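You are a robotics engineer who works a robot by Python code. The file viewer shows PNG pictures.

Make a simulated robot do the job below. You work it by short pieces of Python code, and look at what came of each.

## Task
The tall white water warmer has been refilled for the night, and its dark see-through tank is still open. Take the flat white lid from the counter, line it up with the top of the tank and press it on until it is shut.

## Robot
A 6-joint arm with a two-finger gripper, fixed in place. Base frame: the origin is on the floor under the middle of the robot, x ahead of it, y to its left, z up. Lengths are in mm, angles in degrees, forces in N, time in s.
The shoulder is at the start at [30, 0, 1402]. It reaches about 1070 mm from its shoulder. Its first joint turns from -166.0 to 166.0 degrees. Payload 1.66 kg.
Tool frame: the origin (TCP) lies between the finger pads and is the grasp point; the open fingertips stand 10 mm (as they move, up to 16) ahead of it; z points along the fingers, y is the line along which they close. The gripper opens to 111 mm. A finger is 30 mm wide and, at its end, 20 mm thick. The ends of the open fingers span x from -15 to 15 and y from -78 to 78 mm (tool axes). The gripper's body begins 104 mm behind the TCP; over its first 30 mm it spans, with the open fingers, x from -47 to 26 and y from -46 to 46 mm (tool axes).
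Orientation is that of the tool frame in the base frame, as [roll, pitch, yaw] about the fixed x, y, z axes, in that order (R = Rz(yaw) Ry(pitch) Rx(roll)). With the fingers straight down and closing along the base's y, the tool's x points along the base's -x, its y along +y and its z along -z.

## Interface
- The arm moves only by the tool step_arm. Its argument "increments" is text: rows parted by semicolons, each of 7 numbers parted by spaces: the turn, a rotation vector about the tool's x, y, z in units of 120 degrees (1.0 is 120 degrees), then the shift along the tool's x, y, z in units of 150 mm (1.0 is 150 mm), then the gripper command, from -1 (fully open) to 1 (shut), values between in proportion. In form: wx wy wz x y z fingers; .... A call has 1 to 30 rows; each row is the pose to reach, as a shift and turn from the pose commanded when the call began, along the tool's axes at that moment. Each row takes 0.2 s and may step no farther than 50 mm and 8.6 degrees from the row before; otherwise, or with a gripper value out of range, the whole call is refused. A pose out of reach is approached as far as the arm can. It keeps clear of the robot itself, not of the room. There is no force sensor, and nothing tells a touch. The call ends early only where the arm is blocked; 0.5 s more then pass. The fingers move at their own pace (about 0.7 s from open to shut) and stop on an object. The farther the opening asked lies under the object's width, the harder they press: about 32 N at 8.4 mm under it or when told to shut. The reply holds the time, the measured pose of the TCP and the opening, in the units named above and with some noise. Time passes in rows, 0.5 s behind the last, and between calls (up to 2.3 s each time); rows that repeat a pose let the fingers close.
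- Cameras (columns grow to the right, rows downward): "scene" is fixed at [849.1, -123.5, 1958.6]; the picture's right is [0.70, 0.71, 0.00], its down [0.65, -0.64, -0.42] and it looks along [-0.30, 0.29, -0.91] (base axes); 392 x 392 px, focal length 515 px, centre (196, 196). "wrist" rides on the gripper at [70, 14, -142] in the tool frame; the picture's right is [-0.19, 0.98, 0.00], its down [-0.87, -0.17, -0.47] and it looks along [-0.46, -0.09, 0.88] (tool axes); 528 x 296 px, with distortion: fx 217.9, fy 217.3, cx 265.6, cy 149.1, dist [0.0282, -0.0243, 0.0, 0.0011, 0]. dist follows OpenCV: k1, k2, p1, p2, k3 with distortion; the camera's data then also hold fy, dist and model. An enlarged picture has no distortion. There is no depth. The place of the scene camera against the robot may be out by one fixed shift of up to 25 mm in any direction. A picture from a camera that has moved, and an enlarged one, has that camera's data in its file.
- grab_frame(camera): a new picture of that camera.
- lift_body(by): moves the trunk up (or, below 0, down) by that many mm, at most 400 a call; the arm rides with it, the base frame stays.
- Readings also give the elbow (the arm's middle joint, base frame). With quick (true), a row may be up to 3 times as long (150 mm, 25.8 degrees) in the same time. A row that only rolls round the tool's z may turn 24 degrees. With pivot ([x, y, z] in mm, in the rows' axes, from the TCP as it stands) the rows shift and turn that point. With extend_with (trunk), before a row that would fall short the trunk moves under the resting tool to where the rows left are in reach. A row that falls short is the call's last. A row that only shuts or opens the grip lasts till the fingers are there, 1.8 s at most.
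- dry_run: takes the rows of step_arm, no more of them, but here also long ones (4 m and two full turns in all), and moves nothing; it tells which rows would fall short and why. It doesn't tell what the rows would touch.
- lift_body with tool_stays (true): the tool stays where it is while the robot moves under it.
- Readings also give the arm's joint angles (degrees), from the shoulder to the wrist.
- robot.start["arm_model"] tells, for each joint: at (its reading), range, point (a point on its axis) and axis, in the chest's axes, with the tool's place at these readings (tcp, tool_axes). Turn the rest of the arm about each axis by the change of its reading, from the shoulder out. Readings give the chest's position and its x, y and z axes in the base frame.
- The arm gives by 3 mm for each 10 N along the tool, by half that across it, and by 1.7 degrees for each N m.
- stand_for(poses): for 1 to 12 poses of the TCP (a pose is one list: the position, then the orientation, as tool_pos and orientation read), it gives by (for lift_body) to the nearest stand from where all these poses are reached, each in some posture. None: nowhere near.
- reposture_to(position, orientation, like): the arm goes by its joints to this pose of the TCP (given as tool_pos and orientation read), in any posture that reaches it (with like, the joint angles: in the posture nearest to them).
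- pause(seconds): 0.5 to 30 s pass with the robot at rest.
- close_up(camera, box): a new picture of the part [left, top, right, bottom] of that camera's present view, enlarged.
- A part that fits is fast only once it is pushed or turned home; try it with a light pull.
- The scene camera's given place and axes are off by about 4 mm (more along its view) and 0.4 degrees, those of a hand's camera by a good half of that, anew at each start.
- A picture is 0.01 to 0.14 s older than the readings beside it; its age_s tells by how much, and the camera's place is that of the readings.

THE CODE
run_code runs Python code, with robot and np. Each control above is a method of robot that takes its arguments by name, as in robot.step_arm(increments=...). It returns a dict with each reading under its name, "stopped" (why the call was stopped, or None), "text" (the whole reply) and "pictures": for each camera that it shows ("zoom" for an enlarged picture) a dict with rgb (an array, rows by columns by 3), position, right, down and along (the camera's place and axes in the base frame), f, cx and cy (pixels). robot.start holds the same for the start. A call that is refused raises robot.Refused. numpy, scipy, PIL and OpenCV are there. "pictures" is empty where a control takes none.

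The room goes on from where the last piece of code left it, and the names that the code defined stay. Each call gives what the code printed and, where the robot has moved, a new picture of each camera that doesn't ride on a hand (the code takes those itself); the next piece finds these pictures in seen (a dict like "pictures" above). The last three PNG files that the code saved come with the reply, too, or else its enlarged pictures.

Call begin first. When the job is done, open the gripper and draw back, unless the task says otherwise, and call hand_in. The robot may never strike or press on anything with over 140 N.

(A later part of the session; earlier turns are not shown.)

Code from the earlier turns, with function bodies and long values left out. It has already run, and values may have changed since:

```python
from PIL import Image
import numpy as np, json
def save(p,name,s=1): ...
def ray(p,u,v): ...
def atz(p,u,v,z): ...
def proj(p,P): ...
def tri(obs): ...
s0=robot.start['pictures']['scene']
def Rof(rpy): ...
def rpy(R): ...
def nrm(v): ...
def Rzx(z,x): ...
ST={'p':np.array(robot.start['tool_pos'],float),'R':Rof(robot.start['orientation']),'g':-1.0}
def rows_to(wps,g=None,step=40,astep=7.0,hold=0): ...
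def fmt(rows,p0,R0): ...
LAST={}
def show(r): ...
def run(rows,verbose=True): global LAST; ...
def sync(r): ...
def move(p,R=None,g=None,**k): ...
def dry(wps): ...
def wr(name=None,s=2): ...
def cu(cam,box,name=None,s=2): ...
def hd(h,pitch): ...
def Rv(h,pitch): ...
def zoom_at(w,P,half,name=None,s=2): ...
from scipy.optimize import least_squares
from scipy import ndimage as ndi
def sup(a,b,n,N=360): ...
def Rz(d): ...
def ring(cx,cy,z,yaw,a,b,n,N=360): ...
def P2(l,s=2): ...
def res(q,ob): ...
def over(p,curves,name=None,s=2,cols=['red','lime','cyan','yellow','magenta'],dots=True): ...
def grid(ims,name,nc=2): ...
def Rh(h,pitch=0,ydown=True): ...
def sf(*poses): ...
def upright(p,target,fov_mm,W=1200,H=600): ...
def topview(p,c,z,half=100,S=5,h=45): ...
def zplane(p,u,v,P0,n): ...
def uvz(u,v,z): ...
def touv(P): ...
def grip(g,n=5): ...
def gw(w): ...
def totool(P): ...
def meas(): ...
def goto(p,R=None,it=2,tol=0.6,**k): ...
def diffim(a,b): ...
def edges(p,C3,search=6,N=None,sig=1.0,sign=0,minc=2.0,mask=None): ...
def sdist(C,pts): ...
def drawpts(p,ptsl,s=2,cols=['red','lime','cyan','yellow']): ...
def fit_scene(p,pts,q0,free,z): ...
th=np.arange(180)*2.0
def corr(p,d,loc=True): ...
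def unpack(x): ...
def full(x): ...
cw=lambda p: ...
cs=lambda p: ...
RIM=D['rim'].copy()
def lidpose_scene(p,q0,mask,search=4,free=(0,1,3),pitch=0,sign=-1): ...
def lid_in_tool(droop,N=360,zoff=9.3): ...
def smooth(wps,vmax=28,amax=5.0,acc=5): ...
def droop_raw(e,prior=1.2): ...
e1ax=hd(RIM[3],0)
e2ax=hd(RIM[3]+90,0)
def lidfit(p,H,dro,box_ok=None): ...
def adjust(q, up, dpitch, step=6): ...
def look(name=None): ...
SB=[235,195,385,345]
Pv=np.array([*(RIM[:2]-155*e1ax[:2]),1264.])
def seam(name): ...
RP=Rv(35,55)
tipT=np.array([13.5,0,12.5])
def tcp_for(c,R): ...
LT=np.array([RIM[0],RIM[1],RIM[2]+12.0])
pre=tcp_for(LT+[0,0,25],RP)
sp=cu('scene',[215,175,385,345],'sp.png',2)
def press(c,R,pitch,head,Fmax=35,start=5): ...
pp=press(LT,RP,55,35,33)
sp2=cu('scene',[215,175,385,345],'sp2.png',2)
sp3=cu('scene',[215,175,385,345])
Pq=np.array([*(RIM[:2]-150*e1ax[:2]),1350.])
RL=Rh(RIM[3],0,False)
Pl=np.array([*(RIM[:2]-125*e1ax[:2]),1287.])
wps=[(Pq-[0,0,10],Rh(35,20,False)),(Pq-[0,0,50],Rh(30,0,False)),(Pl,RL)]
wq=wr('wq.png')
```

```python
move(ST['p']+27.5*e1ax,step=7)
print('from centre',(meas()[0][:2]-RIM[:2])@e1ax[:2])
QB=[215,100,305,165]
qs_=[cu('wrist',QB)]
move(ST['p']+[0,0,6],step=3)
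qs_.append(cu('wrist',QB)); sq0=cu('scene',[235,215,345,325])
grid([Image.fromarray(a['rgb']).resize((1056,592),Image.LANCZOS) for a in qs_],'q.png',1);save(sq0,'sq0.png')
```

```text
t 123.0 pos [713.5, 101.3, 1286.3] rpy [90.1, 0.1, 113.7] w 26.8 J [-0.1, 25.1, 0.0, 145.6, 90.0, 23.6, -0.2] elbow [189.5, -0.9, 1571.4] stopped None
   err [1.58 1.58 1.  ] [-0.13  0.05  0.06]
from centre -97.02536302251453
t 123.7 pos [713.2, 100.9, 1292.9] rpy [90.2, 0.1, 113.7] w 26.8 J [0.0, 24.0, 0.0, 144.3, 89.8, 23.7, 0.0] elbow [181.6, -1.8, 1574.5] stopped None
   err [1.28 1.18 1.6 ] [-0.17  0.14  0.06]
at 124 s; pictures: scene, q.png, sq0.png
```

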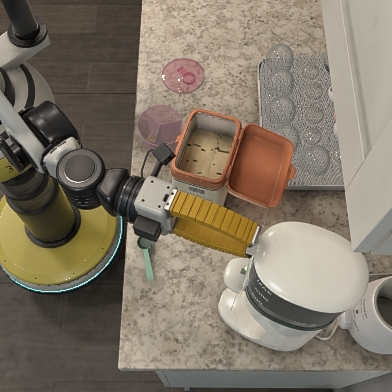

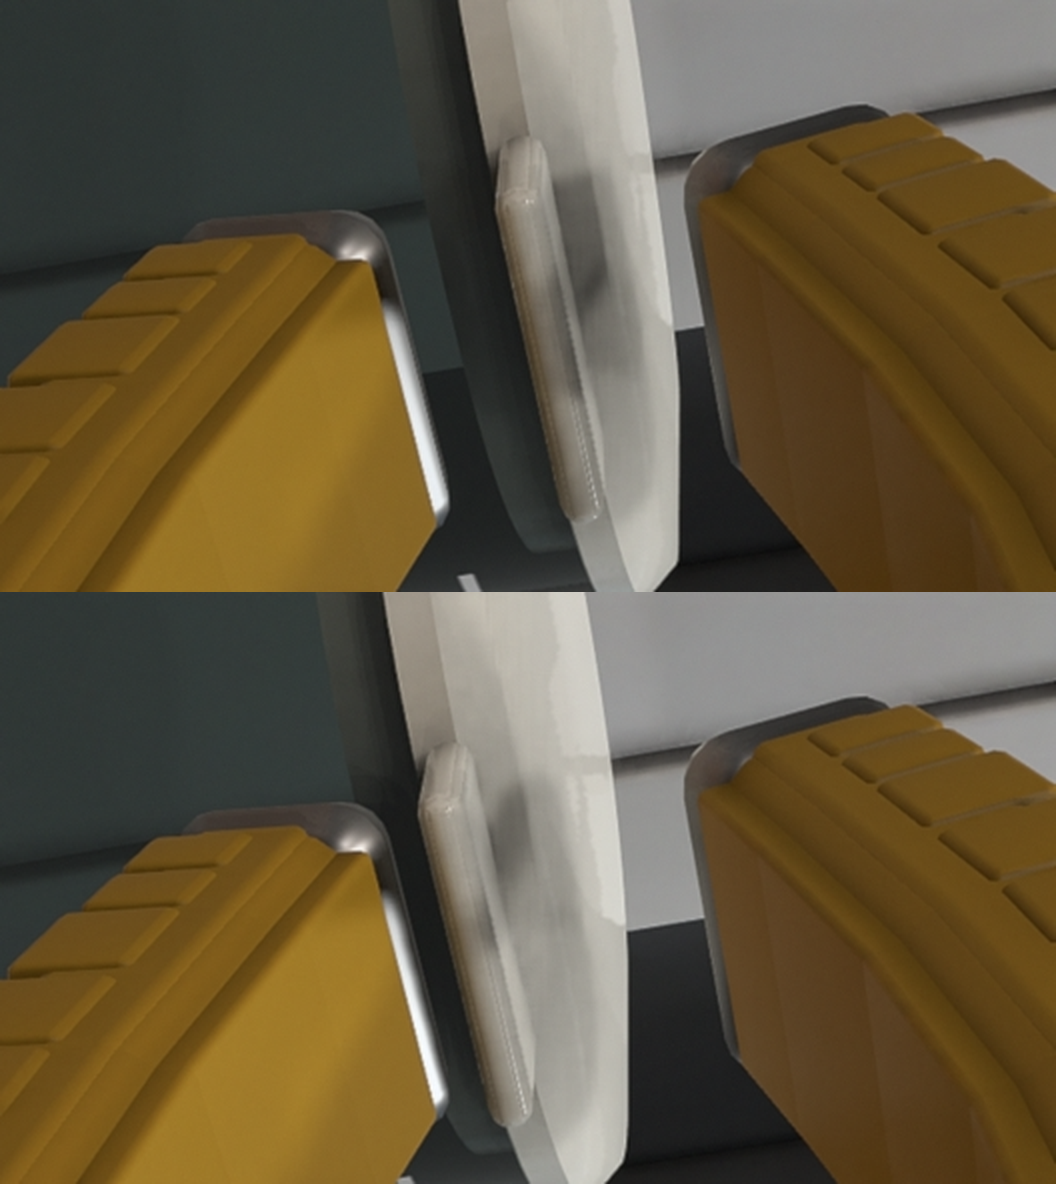

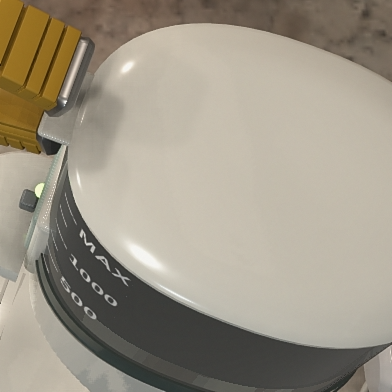

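```python
ims=[];dms=[]
for dz in (2.6,0.8,0.8,0.8):
    move(ST['p']+[0,0,dz],hold=1)
    a=cu('wrist',QB); b=cu('scene',[235,215,345,325])
    ims.append(Image.fromarray(a['rgb'][:,150:346]).resize((392,592),Image.LANCZOS));dms.append(diffim(sq0,b))
grid(ims+dms,'q.png',4)
```

```text
t 124.3 pos [712.4, 101.7, 1294.5] rpy [90.1, 0.1, 113.7] w 26.8 J [-0.1, 23.6, 0.0, 144.0, 89.9, 23.6, -0.1] elbow [180.7, -0.5, 1575.5] stopped None
   err [0.48 1.98 0.6 ] [-0.13  0.05  0.06]
t 124.7 pos [712.4, 101.5, 1296.1] rpy [90.1, 0.1, 113.7] w 26.8 J [0.0, 23.5, 0.0, 143.8, 90.0, 23.7, -0.1] elbow [181.0, 1.5, 1572.5] stopped None
   err [0.48 1.78 1.4 ] [-0.13  0.05  0.06]
t 125.3 pos [712.5, 100.4, 1296.1] rpy [90.1, 0.1, 113.7] w 26.8 J [0.0, 23.4, 0.0, 143.6, 90.0, 23.7, -0.1] elbow [181.0, 1.5, 1572.5] stopped None
   err [0.58 0.68 0.6 ] [-0.13  0.05  0.06]
t 125.7 pos [712.6, 100.4, 1296.1] rpy [90.1, 0.1, 113.7] w 26.8 J [0.0, 23.4, 0.0, 143.6, 90.0, 23.7, -0.1] elbow [181.0, 1.5, 1572.5] stopped None
   err [ 0.68  0.68 -0.2 ] [-0.13  0.05  0.06]
at 126 s; pictures: scene, q.png
```

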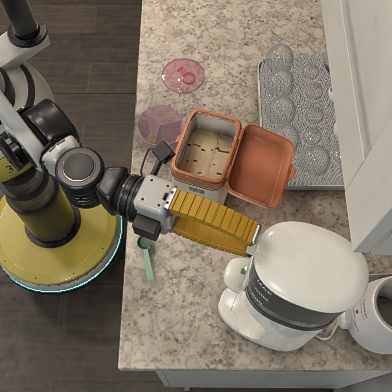

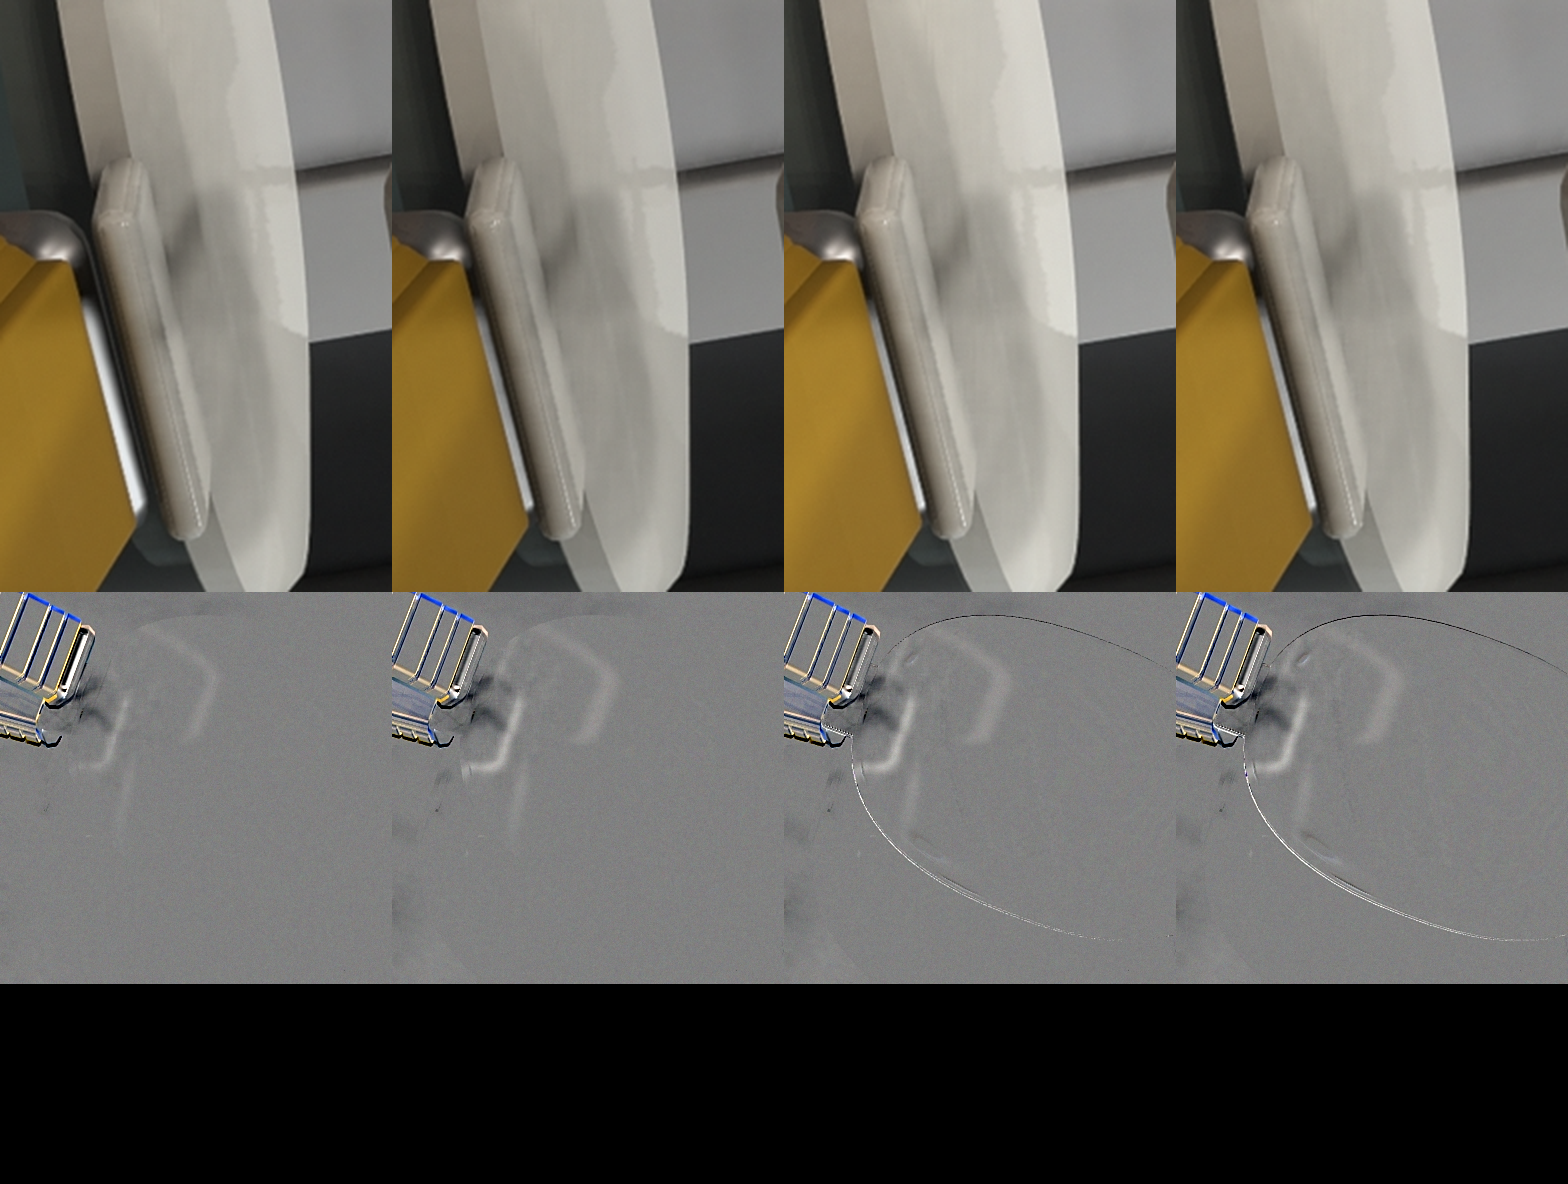

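```python
def shift_edge(ref,img,pts,nrmv):
    out=[]
    s=np.arange(-6,6.01,.1)
    for im in (ref,img):
        g=ndi.gaussian_filter(im['rgb'].astype(float).mean(2),1);o=[]
        for c,n in zip(pts,nrmv):
            P=c+s[:,None]*n;d=np.abs(np.gradient(ndi.map_coordinates(g,[P[:,1],P[:,0]],order=3)));d=np.clip(d-d.max()*.4,0,None);o.append((d*s).sum()/d.sum())
        out.append(np.array(o))
    return out[1]-out[0]
C3=ring(RIM[0],RIM[1],RIM[2]+3,RIM[3],78.9,59.2,2.35,180);pc=cs(sq0)
C=proj(pc,C3);T=np.roll(C,-1,0)-np.roll(C,1,0);T/=np.linalg.norm(T,axis=1)[:,None];Nn=np.stack([T[:,1],-T[:,0]],1)
dzp=((proj(pc,C3+[0,0,1])-C)*Nn).sum(1)
def rise(b):
    o=[]
    for lo,hi in ((215,245),(255,285),(290,305),(115,145),(85,105)):
        m=(th>=lo)&(th<=hi);o.append(np.median(shift_edge(sq0,b,C[m],Nn[m])/dzp[m]))
    return np.array(o)
print('rise now (near-front, near-mid, near-rear, far-front, far-mid)',rise(b))
ims=[]
for dz in (0.8,0.8):
    move(ST['p']+[0,0,dz],hold=1)
    a=cu('wrist',QB); b=cu('scene',[235,215,345,325]);print(rise(b))
    ims.append(Image.fromarray(a['rgb']).resize((1056,592),Image.LANCZOS))
grid(ims,'q.png',1)
```

```text
rise now (near-front, near-mid, near-rear, far-front, far-mid) [0.5  0.43 0.28 0.53 0.34]
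t 126.2 pos [712.5, 101.3, 1297.7] rpy [90.1, 0.1, 113.7] w 26.8 J [0.0, 23.3, 0.0, 143.4, 90.0, 23.7, -0.1] elbow [178.7, -2.0, 1575.9] stopped None
   err [0.58 1.58 0.6 ] [-0.13  0.05  0.06]
[1.26 0.91 0.54 1.1  0.76]
t 126.7 pos [712.6, 101.3, 1297.6] rpy [90.1, 0.1, 113.7] w 26.8 J [0.0, 23.3, 0.0, 143.5, 90.0, 23.7, -0.1] elbow [178.7, -2.0, 1575.9] stopped None
   err [ 0.68  1.58 -0.3 ] [-0.13  0.05  0.06]
[1.23 0.96 0.59 1.14 0.74]
at 127 s; pictures: scene, q.png
```

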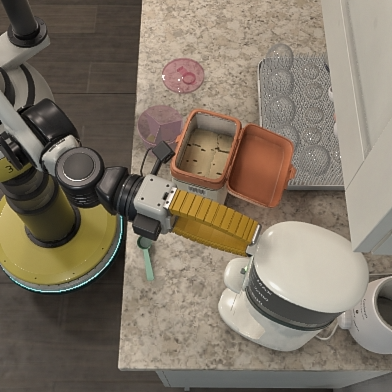

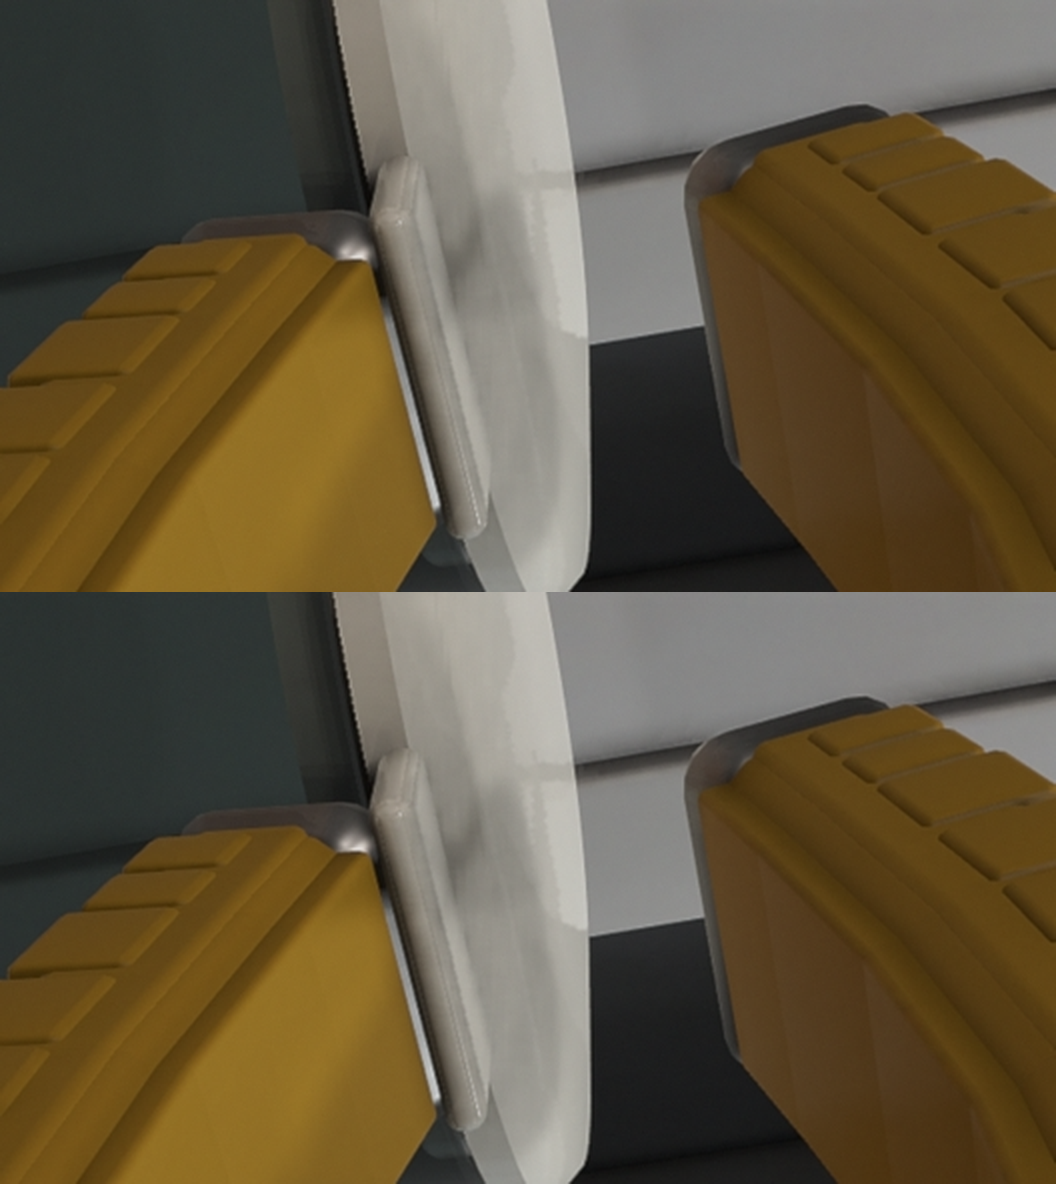

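```python
for dz in (-1.5,-1.5,-3):
    move(ST['p']+[0,0,dz],hold=1)
    a=cu('wrist',QB); b=cu('scene',[235,215,345,325]);print(rise(b))
save(a,'q.png')
```

```text
t 127.2 pos [712.6, 100.2, 1296.3] rpy [90.1, 0.1, 113.7] w 26.8 J [0.0, 23.4, 0.0, 143.6, 90.0, 23.7, -0.2] elbow [178.2, 1.6, 1576.4] stopped None
   err [ 0.68  0.48 -0.1 ] [-0.13  0.05  0.06]
[0.91 0.73 0.49 0.85 0.61]
t 127.7 pos [712.1, 100.2, 1294.5] rpy [90.1, 0.1, 113.7] w 26.8 J [0.0, 23.7, 0.0, 144.0, 90.1, 23.7, -0.2] elbow [180.5, 0.2, 1574.2] stopped None
   err [ 0.18  0.48 -0.4 ] [-0.13  0.05  0.06]
[ 0.12  0.04 -0.   -0.02  0.02]
t 128.2 pos [712.4, 100.2, 1292.2] rpy [90.1, 0.1, 113.7] w 26.8 J [0.0, 24.1, 0.0, 144.6, 90.1, 23.7, -0.3] elbow [185.8, 2.6, 1573.9] stopped None
   err [0.48 0.48 0.3 ] [-0.13  0.05  0.06]
[ 0.13  0.05  0.01 -0.01  0.02]
at 128 s; pictures: scene, q.png
```

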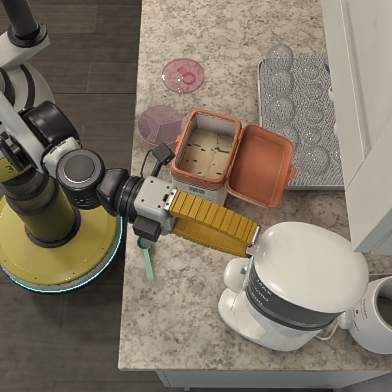

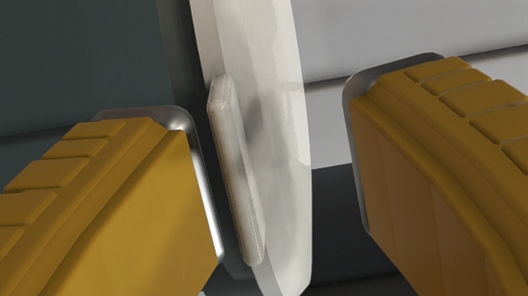

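```python
def rel(): 
    d=meas()[0]-RIM[:3];return np.array([d@e1ax,d@e2ax,meas()[0][2]])
def planar(b,ref=None):
    ref=sq0 if ref is None else ref
    m=((th>=205)&(th<=305))|((th>=80)&(th<=140))
    s=shift_edge(ref,b,C[m],Nn[m])
    c=np.array([RIM[0],RIM[1],RIM[2]+3])
    J=np.stack([((proj(pc,X)-C)*Nn).sum(1)[m] for X in (C3+e1ax,C3+e2ax,(C3-c)@Rz(1).T+c)],1)
    f=least_squares(lambda x:J@x-s,[0,0,0],loss='soft_l1',f_scale=.1);return f.x
move(ST['p']+36*e2ax,step=9)
move(ST['p']+[0,0,10]+1.0*e1ax,step=6); print(rel())
b=cu('scene',[235,215,345,325]);print('start',planar(b));save(b,'b0.png')
for i in range(9):
    move(ST['p']-0.9*e2ax,hold=1,verbose=False)
    b=cu('scene',[235,215,345,325]);x=planar(b);tabl=x[1]-np.radians(x[2])*88;print(rel(),x,'tab left %.2f'%tabl)
    if tabl<-1.2:break
save(b,'b1.png')
move(ST['p']+6*e2ax,hold=2,verbose=False)
b=cu('scene',[235,215,345,325]);x=planar(b);print('after',rel(),x,x[1]-np.radians(x[2])*88)
```

```text
t 129.4 pos [698.6, 134.4, 1292.6] rpy [90.0, 0.2, 113.7] w 26.8 J [-4.5, 22.6, 0.0, 145.5, 90.0, 19.2, -0.2] elbow [172.6, 13.3, 1577.3] stopped None
   err [1.11 1.7  0.7 ] [-0.18 -0.08  0.06]
t 130.2 pos [698.8, 134.4, 1302.6] rpy [90.0, 0.1, 113.7] w 26.8 J [-4.4, 21.3, 0.0, 143.6, 89.8, 19.3, 0.1] elbow [168.2, 8.8, 1580.3] stopped None
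   err [0.39 1.3  0.7 ] [-0.09 -0.04  0.06]
[ -97.22   36.89 1302.6 ]
start [0.12 0.02 0.03]
[ -98.2    34.92 1301.  ] [0.12 0.02 0.03] tab left -0.03
[ -98.29   34.96 1301.  ] [0.11 0.02 0.03] tab left -0.03
[ -98.93   33.49 1302.6 ] [0.12 0.02 0.03] tab left -0.03
[ -98.77   33.1  1303.2 ] [0.12 0.02 0.03] tab left -0.03
[ -97.13   31.61 1303.  ] [0.12 0.02 0.03] tab left -0.03
[ -96.96   31.   1303.1 ] [0.12 0.02 0.03] tab left -0.03
[ -97.42   31.2  1301.8 ] [-0.01 -0.11  0.19] tab left -0.40
[ -98.1    31.39 1303.3 ] [-0.32 -0.39  0.57] tab left -1.27
after [ -98.05   34.75 1302.5 ] [-0.4  -0.38  0.72] -1.4773256019401733
at 135 s; pictures: scene, b0.png, b1.png
```

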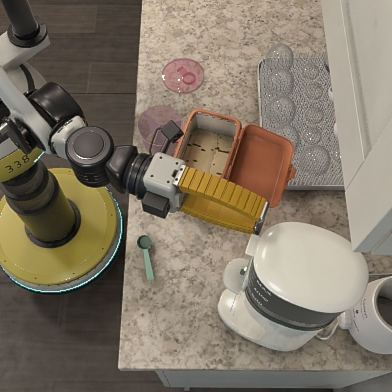

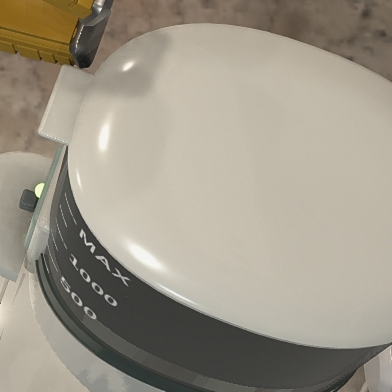

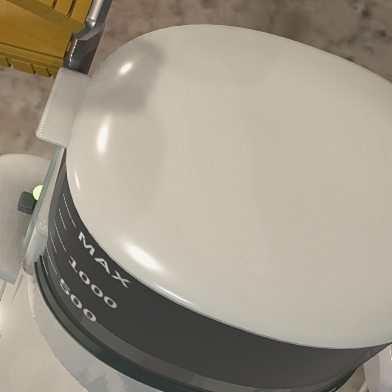

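```python
move(ST['p']-45*e1ax,step=12,g=-1 if False else ST['g'])
Ps=np.array([*(RIM[:2]-125*hd(118,0)[:2]),1264.])
Pm=np.array([*(RIM[:2]-160*hd(60,0)[:2]),1275.])
wps=[(np.array([*(RIM[:2]-160*e1ax[:2]),1280.]),Rh(30,0,False)),(Pm,Rh(65,0,False)),(np.array([*(RIM[:2]-140*hd(90,0)[:2]),1264.]),Rh(100,0,False))]
dry(wps)
print(wps[-1][0])
```

```text
t 136.6 pos [656.7, 115.1, 1302.6] rpy [89.9, 0.1, 113.7] w 26.9 J [-2.0, 16.6, 0.0, 146.4, 90.0, 21.7, -0.1] elbow [138.1, 5.9, 1589.0] stopped None
   err [-0.96  1.14  0.7 ] [-0.05 -0.13  0.06]
would fall short: row 5 (row 5: joint 2 at its end (1 is at the shoulder); short by 14.0 mm and 6.0 degrees; no clear posture reaches the last pose from here; it does with the tool turned by [21.0, 4.0, -21.0] degrees about the base axes; with extend_with the robot looks for a place from which the rows are in reach)
[ 802.66   -0.42 1264.  ]
at 137 s; pictures: scene
```

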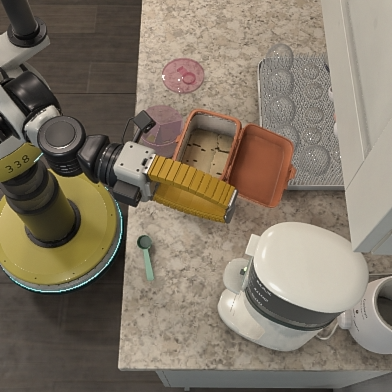

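```python
wps=[(np.array([*(RIM[:2]-160*e1ax[:2]),1280.]),Rh(30,0,False)),(Pm,Rh(60,0,False)),(np.array([790,-5,1263.]),Rh(85,0,False))]
r=dry(wps)
if 'every row' in r['text']:
    run(rows_to(wps,g=-1))
    zs2=seam('seam2.png'); ws=wr('ws.png')
```

```text
every row is in reach
t 139.4 pos [789.7, -4.6, 1263.6] rpy [89.9, -0.1, 175.3] w 110.8 J [18.9, 69.1, 0.0, 107.3, 90.1, 104.1, 0.2] elbow [362.0, -112.4, 1366.2] stopped None
   err [-0.3  0.4  0.6] [0.11 0.09 0.3 ]
cam [ 708.  -139.7 1276. ]
at 139 s; pictures: scene, seam2.png, ws.png
```

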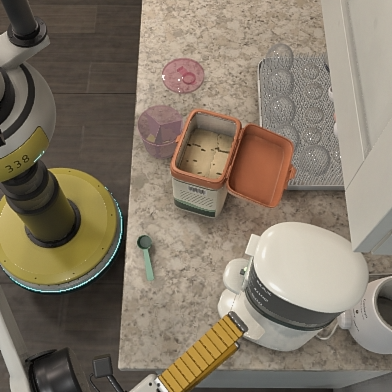

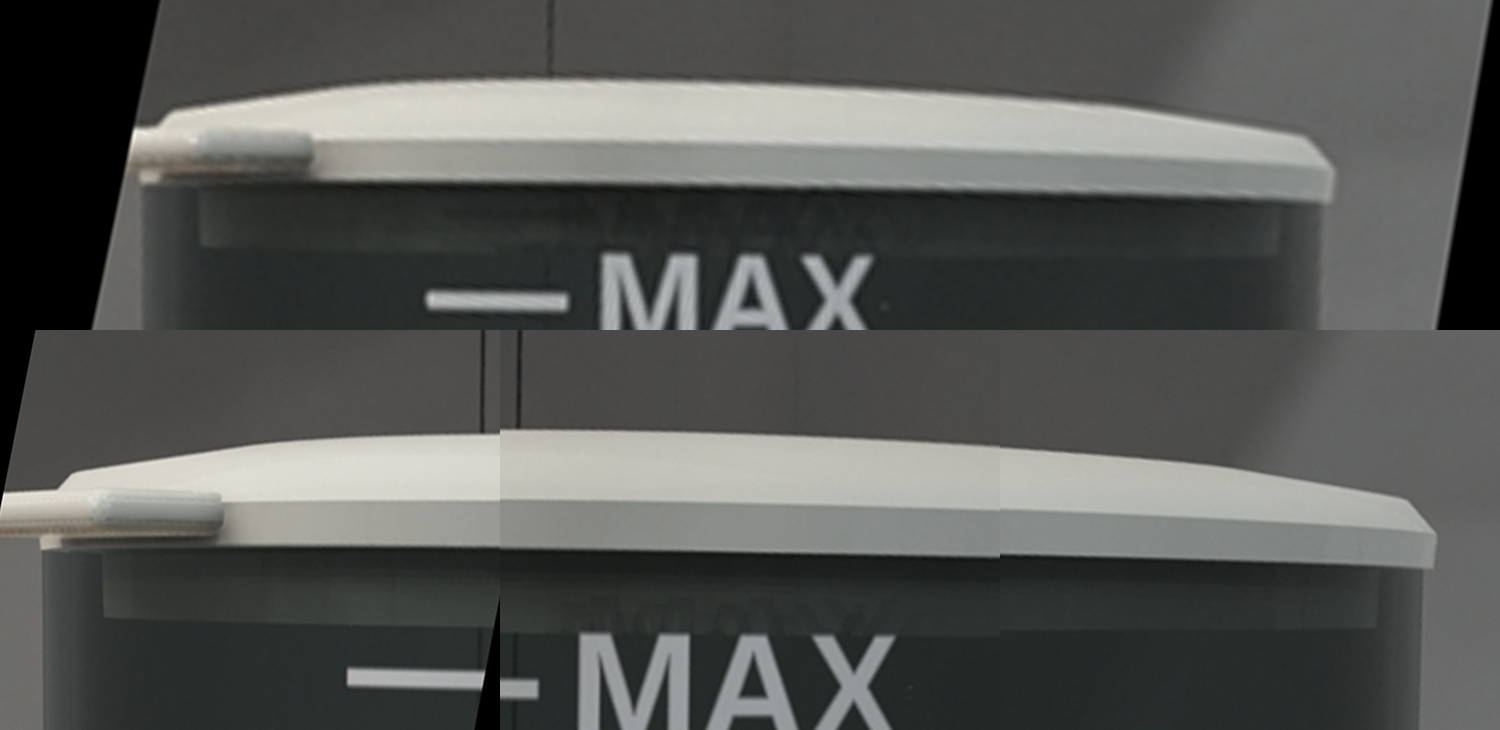

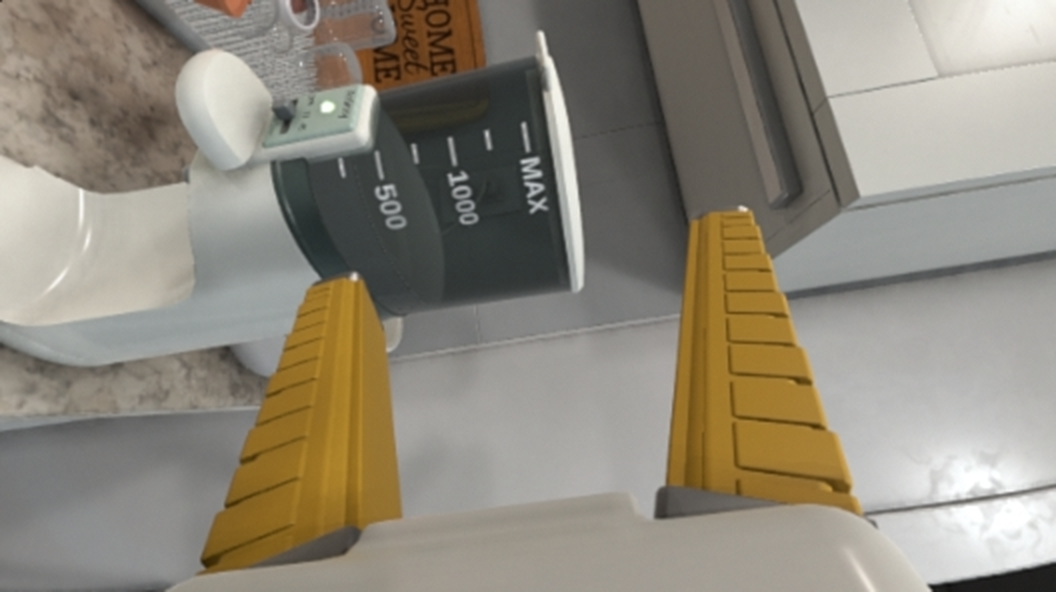

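```python
Pq=np.array([*(RIM[:2]-150*e1ax[:2]),1350.])
wps=[(Pm,Rh(60,0,False)),(np.array([*(RIM[:2]-165*hd(30,0)[:2]),1320.]),Rh(38,5,False)),(Pq,Rv(35,45)),(Pq+[5,2,0],RP)]
dry(wps)
run(rows_to(wps))
grip(1.0,3)
SBX=[235,215,345,325]
b_pre=cu('scene',SBX); f_pre=cu('scene',SB)
run(smooth([(pre+[0,0,10],RP),(pre,RP)],vmax=25))
def press(c,R,pitch,head,Fmax=35,start=4,stp=2.0):
    p0=tcp_for(np.array(c)+[0,0,start],R)
    move(p0,R,step=6,hold=1,verbose=False)
    off=np.array([-0.5,0.8,0.5])
    s_,c_=np.sin(np.radians(pitch)),np.cos(np.radians(pitch));cv=.3*s_*s_+.15*c_*c_;fw=.15*s_*c_/cv
    F=0;n=0
    while F<Fmax and n<(start+Fmax*cv+4)/stp:
        move(ST['p']+[0,0,-stp]+(hd(head,0)*stp*fw if F>3 else 0),verbose=False);n+=1
        e=meas()[0]-ST['p']-off;Rm=meas()[1];et=e@Rm
        Fv=Rm@(et/[.15,.15,.3]);F=Fv[2]
        print('cmd z %.1f meas z %.1f'%(ST['p'][2],meas()[0][2]),'F',Fv.round(0),'w',LAST['width'],LAST['orientation'],LAST['stopped'])
        if LAST['stopped']:break
    return p0
pp=press(LT,RP,55,35,57)
show(robot.pause(seconds=2))
f_in=cu('scene',SB)
move(pp+[0,0,12],step=4)
run(smooth([(ST['p']+[0,0,15],RP),(Pq+[5,2,0],RP)],vmax=25))
b_post=cu('scene',SBX); f_post=cu('scene',SB)
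print(planar(b_pre),planar(b_post))
grid([diffim(f_pre,f_in).resize((784,784)),diffim(f_pre,f_post).resize((784,784))],'d.png')
```

```text
every row is in reach
t 144.6 pos [670.9, 82.7, 1349.7] rpy [179.9, 34.8, -144.8] w 110.8 J [-0.1, 12.5, 0.0, 97.0, 21.8, 62.2, -40.6] elbow [111.1, -0.9, 1597.5] stopped None
   err [ 0.66  1.26 -0.3 ] [-0.05  0.21  0.26]
t 146.1 pos [670.6, 82.7, 1349.8] rpy [-180.0, 34.8, -144.8] w 0.1 J [-0.1, 12.5, 0.0, 97.0, 21.8, 62.2, -40.6] elbow [111.1, -0.9, 1597.5] stopped None
   err [ 0.36  1.26 -0.2 ] [-0.12  0.16  0.2 ]
t 148.7 pos [804.4, 142.4, 1336.1] rpy [-180.0, 34.8, -144.8] w 0.1 J [-5.2, 35.2, 0.0, 89.4, 19.2, 60.4, -35.2] elbow [246.4, 19.3, 1537.8] stopped None
   err [-1.44  0.59  0.88] [-0.12  0.16  0.2 ]
cmd z 1312.2 meas z 1311.9 F [14.  5.  1.] w 0.1 [180.0, 34.9, -144.9] None
cmd z 1310.2 meas z 1311.2 F [5. 6. 4.] w 0.1 [180.0, 34.9, -144.9] None
cmd z 1308.2 meas z 1310.5 F [2. 2. 8.] w 0.1 [180.0, 34.9, -144.9] None
cmd z 1306.2 meas z 1310.2 F [ 3.  4. 15.] w 0.1 [180.0, 34.9, -144.7] None
cmd z 1304.2 meas z 1310.1 F [ 3.  4. 23.] w 0.1 [180.0, 34.9, -144.7] None
cmd z 1302.2 meas z 1310.0 F [ 3.  4. 30.] w 0.1 [180.0, 34.9, -144.7] None
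cmd z 1300.2 meas z 1309.0 F [-1. 12. 35.] w 0.1 [-179.9, 34.9, -144.7] None
cmd z 1298.2 meas z 1308.7 F [ 0. 12. 42.] w 0.1 [-179.9, 35.0, -144.8] None
cmd z 1296.2 meas z 1308.2 F [11. 12. 50.] w 0.1 [-179.9, 35.0, -144.7] None
cmd z 1294.2 meas z 1307.8 F [11. 14. 57.] w 0.1 [-179.9, 35.0, -144.7] None
cmd z 1292.2 meas z 1307.6 F [ 3.  7. 61.] w 0.1 [-179.9, 35.2, -144.7] None
t 157.2 pos [806.6, 144.3, 1307.6] rpy [180.0, 35.2, -144.7] w 0.1 J [-5.4, 36.0, 0.0, 94.1, 19.1, 60.1, -34.9] elbow [250.0, 21.2, 1536.4] stopped None
t 159.4 pos [805.5, 143.3, 1327.3] rpy [179.9, 34.8, -144.7] w 0.1 J [-5.2, 35.5, 0.0, 90.7, 19.1, 60.4, -35.1] elbow [245.6, 18.8, 1536.8] stopped None
   err [-0.34  1.49  1.08] [-0.05  0.21  0.36]
t 162.0 pos [669.9, 82.5, 1352.3] rpy [-180.0, 35.1, -144.9] w 0.1 J [0.1, 12.3, 0.0, 96.8, 22.0, 62.0, -40.8] elbow [109.0, 2.8, 1598.3] stopped None
   err [-0.34  1.06  2.3 ] [ 0.06 -0.08  0.1 ]
[-0.42 -0.38  0.72] [-0.53 -0.31  0.73]
at 162 s; pictures: scene, d.png
```

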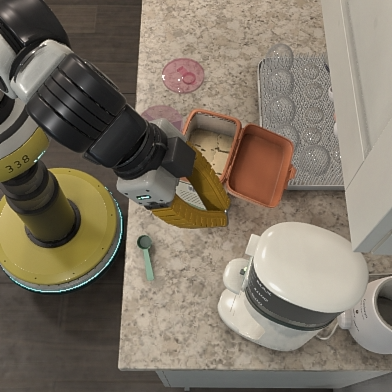

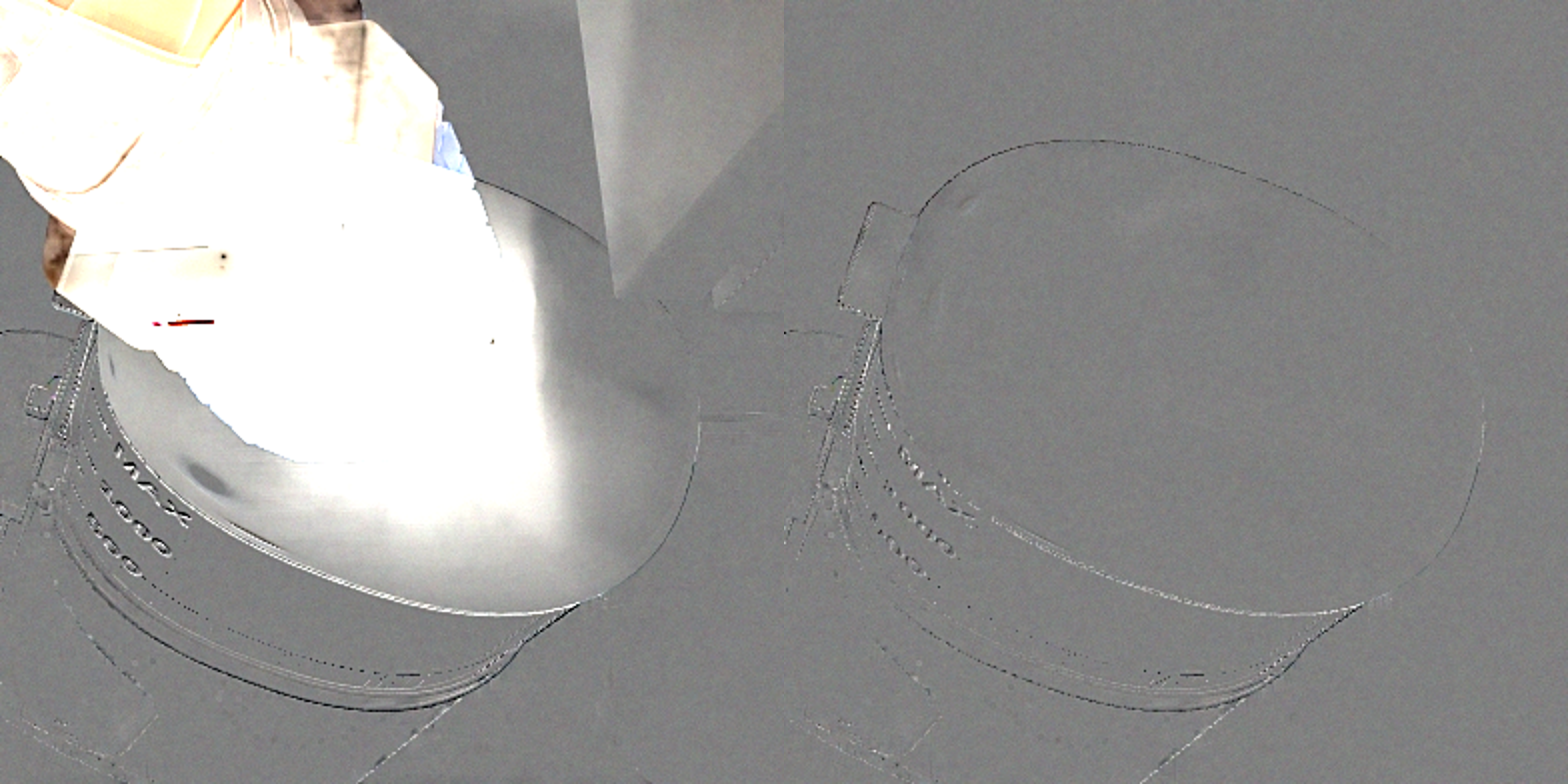

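```python
def at(al,le,z): return np.array([*(RIM[:2]+al*e1ax[:2]+le*e2ax[:2]),z])
wps=[(Pq-[0,0,10],Rh(35,20,False)),(at(-150,-20,1310),Rh(30,0,False)),(at(-125,-38,1302),RL)]
dry(wps)
run(rows_to(wps,g=gw(26)))
move(at(-97.5,-38.5,1301.5),step=7);print(rel())
b=cu('scene',SBX);x0_=planar(b);t0_=x0_[1]-np.radians(x0_[2])*88;print('start',x0_,t0_)
for i in range(12):
    move(ST['p']+0.8*e2ax,hold=1,verbose=False)
    b=cu('scene',SBX);x=planar(b);tabl=x[1]-np.radians(x[2])*88;print(rel(),'cmd left %.1f'%((ST['p']-RIM[:3])@e2ax),x,'tab left %.2f'%tabl)
    if tabl-t0_>0.5:break
save(b,'b1.png')
move(ST['p']-6*e2ax,hold=2,verbose=False)
b=cu('scene',SBX);x=planar(b);print('after',rel(),x,x[1]-np.radians(x[2])*88)
```

```text
every row is in reach
t 166.1 pos [702.5, 54.1, 1304.5] rpy [90.0, -0.3, 113.8] w 26.9 J [5.8, 21.8, 0.0, 143.1, 90.0, 29.5, 0.2] elbow [167.4, -15.0, 1579.2] stopped None
   err [-0.88 -0.55  2.5 ] [0.27 0.12 0.16]
t 167.4 pos [728.1, 66.5, 1302.1] rpy [90.1, -0.2, 113.8] w 26.9 J [4.1, 24.5, 0.0, 141.4, 89.8, 27.8, 0.4] elbow [185.3, -11.1, 1572.2] stopped None
   err [-0.67  1.28  0.6 ] [0.14 0.17 0.16]
[ -97.6   -37.06 1302.1 ]
start [-0.59 -0.31  0.7 ] -1.3868777770787961
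[ -97.45  -35.71 1301.2 ] cmd left -37.7 [-0.59 -0.31  0.7 ] tab left -1.39
[ -97.32  -35.65 1301.2 ] cmd left -36.9 [-0.59 -0.31  0.7 ] tab left -1.38
[ -96.13  -35.19 1302.2 ] cmd left -36.1 [-0.58 -0.31  0.69] tab left -1.38
[ -97.12  -34.21 1301.9 ] cmd left -35.3 [-0.58 -0.31  0.7 ] tab left -1.38
[ -97.08  -34.12 1301.9 ] cmd left -34.5 [-0.58 -0.31  0.7 ] tab left -1.39
[ -96.86  -32.36 1300.6 ] cmd left -33.7 [-0.58 -0.31  0.69] tab left -1.38
[ -97.3   -31.62 1302.2 ] cmd left -32.9 [-0.58 -0.31  0.69] tab left -1.38
[ -96.    -31.65 1301.7 ] cmd left -32.1 [-0.58 -0.31  0.69] tab left -1.38
[ -95.71  -31.23 1302.  ] cmd left -31.3 [-0.54 -0.2   0.69] tab left -1.27
[ -96.03  -30.98 1302.  ] cmd left -30.5 [-0.74 -0.01  0.46] tab left -0.71
after [ -97.24  -35.47 1301.  ] [-0.76 -0.09  0.45] -0.7813506244948674
at 173 s; pictures: scene, b1.png
```

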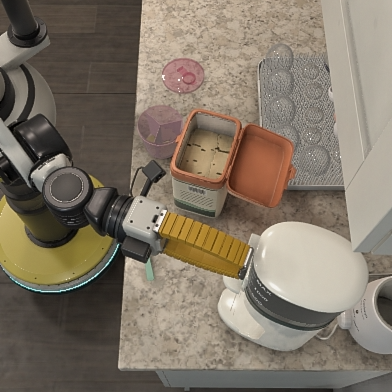

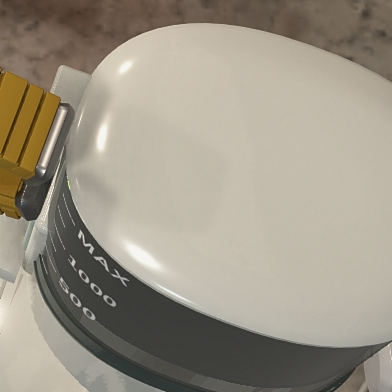

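```python
grid([diffim(sq0,b_pre).resize((784,784)),diffim(b_post,b).resize((784,784))],'d.png')
```

```text
at 173 s; pictures: d.png
```

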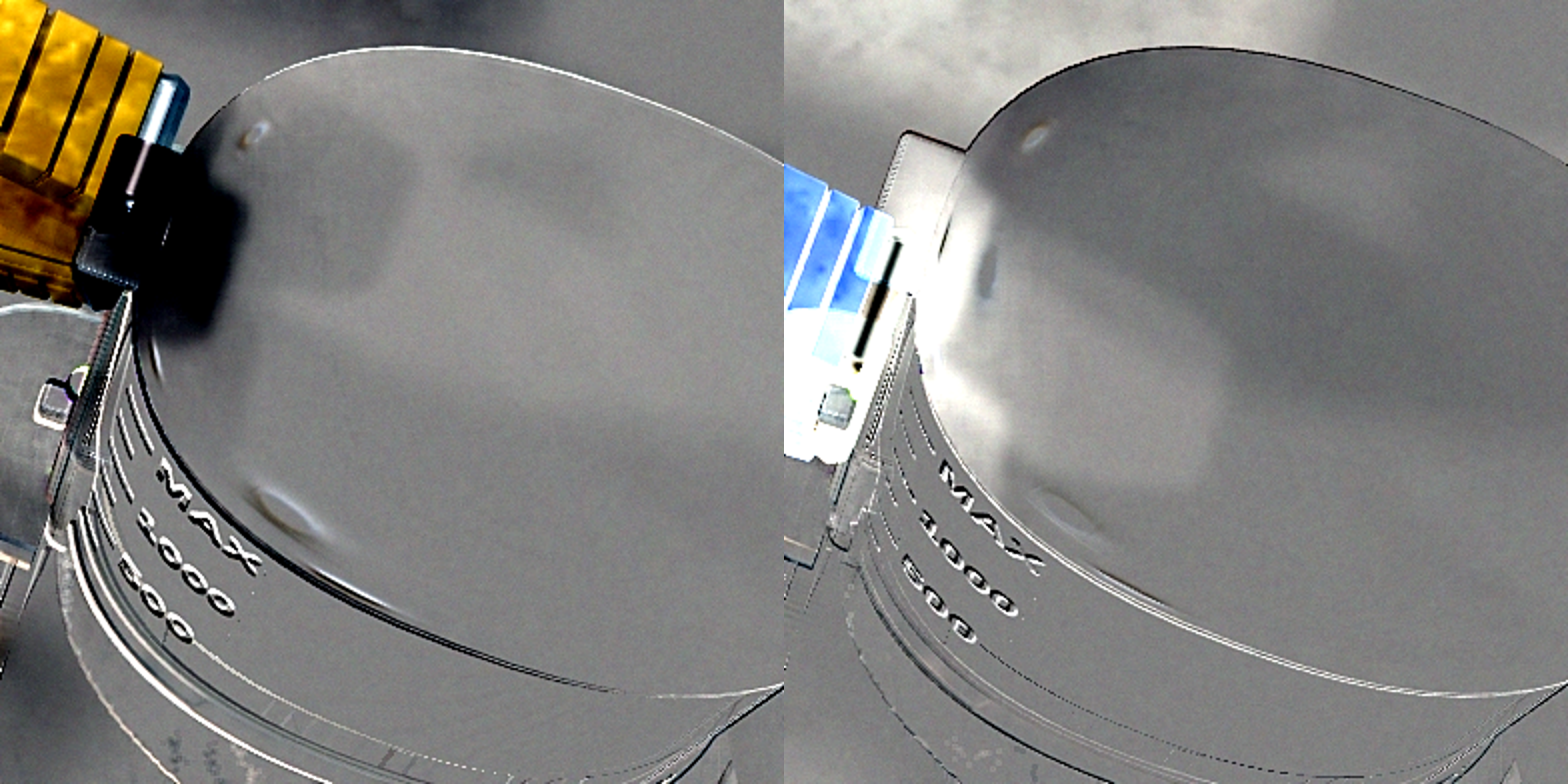

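```python
def tshift(a,b,box):
    l,t,r_,bt=box
    A=ndi.gaussian_filter(a['rgb'].astype(float).mean(2),1);B=ndi.gaussian_filter(b['rgb'].astype(float).mean(2),1)
    yy,xx=np.mgrid[t:bt,l:r_]
    f=least_squares(lambda x:(x[2]*ndi.map_coordinates(B,[yy+x[1],xx+x[0]],order=3)+x[3]-A[t:bt,l:r_]).ravel(),[0,0,1,0]);return f.x[:2]
def wallpt(u,v):
    o,d=ray(pc,u,v)
    for t in np.arange(600,1000,.2):
        P=o+d*t;q=Rz(-RIM[3])@(P-RIM[:3])
        if q[2]<0 and (abs(q[0])/RIM[4])**2.35+(abs(q[1])/RIM[5])**2.35<1:return P
def pred(P,x):
    c=RIM[:3];return proj(pc,(P-c)@Rz(x[2]).T+c+x[0]*e1ax+x[1]*e2ax)[0]-proj(pc,P)[0]
for nm,A_,B_ in (('first nudge',sq0,b_pre),('second nudge',b_post,b)):
    x=planar(B_)-planar(A_) if A_ is not sq0 else planar(B_)
    for box in ((72,258,120,312),(58,280,100,322)):
        P=wallpt((box[0]+box[2])/2,(box[1]+box[3])/2)
        print(nm,'lid motion',x,'tank text px',tshift(A_,B_,box),'if joined',pred(P,x))
```

```text
first nudge lid motion [-0.42 -0.38  0.72] tank text px [-0.61  2.44] if joined [-0.29  2.41]
first nudge lid motion [-0.42 -0.38  0.72] tank text px [-0.62  2.43] if joined [-0.36  2.38]
second nudge lid motion [-0.23  0.22 -0.28] tank text px [-0.6  -1.38] if joined [-0.73 -1.45]
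second nudge lid motion [-0.23  0.22 -0.28] tank text px [-0.55 -1.36] if joined [-0.66 -1.41]
at 173 s; pictures: none, as the robot has not moved
```

```python
move(ST['p']-50*e1ax,step=12)
run(rows_to([(at(-170,-10,1275),Rh(35,0,False)),(at(-160,0,1264),Rh(40,0,False))],g=-1))
zs3=seam('seam3.png')
w=wr();pz=zoom_at(w,at(-90,0,1160),30,'panel.png')
run(smooth([(at(-230,-20,1300),Rh(40,0,False)),(at(-290,-40,1330),Rh(42,10,False))],vmax=25))
sf_=robot.grab_frame(camera='scene')['pictures']['scene']
grid([Image.fromarray(p['rgb']).resize((784,784),Image.LANCZOS) for p in (s0,sf_)],'final.png')
```

```text
t 174.8 pos [683.5, 48.2, 1302.0] rpy [90.1, -0.2, 113.8] w 26.7 J [6.9, 19.9, 0.0, 144.6, 89.8, 30.6, 0.4] elbow [156.7, -15.4, 1583.1] stopped None
   err [1.34 1.19 0.5 ] [0.14 0.17 0.16]
t 176.4 pos [657.1, 76.8, 1263.5] rpy [89.9, -0.1, 130.0] w 110.3 J [11.0, 27.4, 0.0, 150.4, 90.0, 51.0, 0.1] elbow [197.1, -34.1, 1563.7] stopped None
   err [ 1.02  1.37 -0.5 ] [ 0.14 -0.01 -0.  ]
cam [ 503.8   39.2 1277.5]
t 179.1 pos [553.4, -11.9, 1329.8] rpy [99.9, 0.3, 132.1] w 110.3 J [27.5, 4.2, 0.0, 132.2, 79.4, 69.9, 3.5] elbow [57.9, -11.5, 1604.9] stopped None
   err [ 0.38  1.43 -0.2 ] [-0.16 -0.28  0.1 ]
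at 179 s; pictures: scene, seam3.png, panel.png, final.png
```

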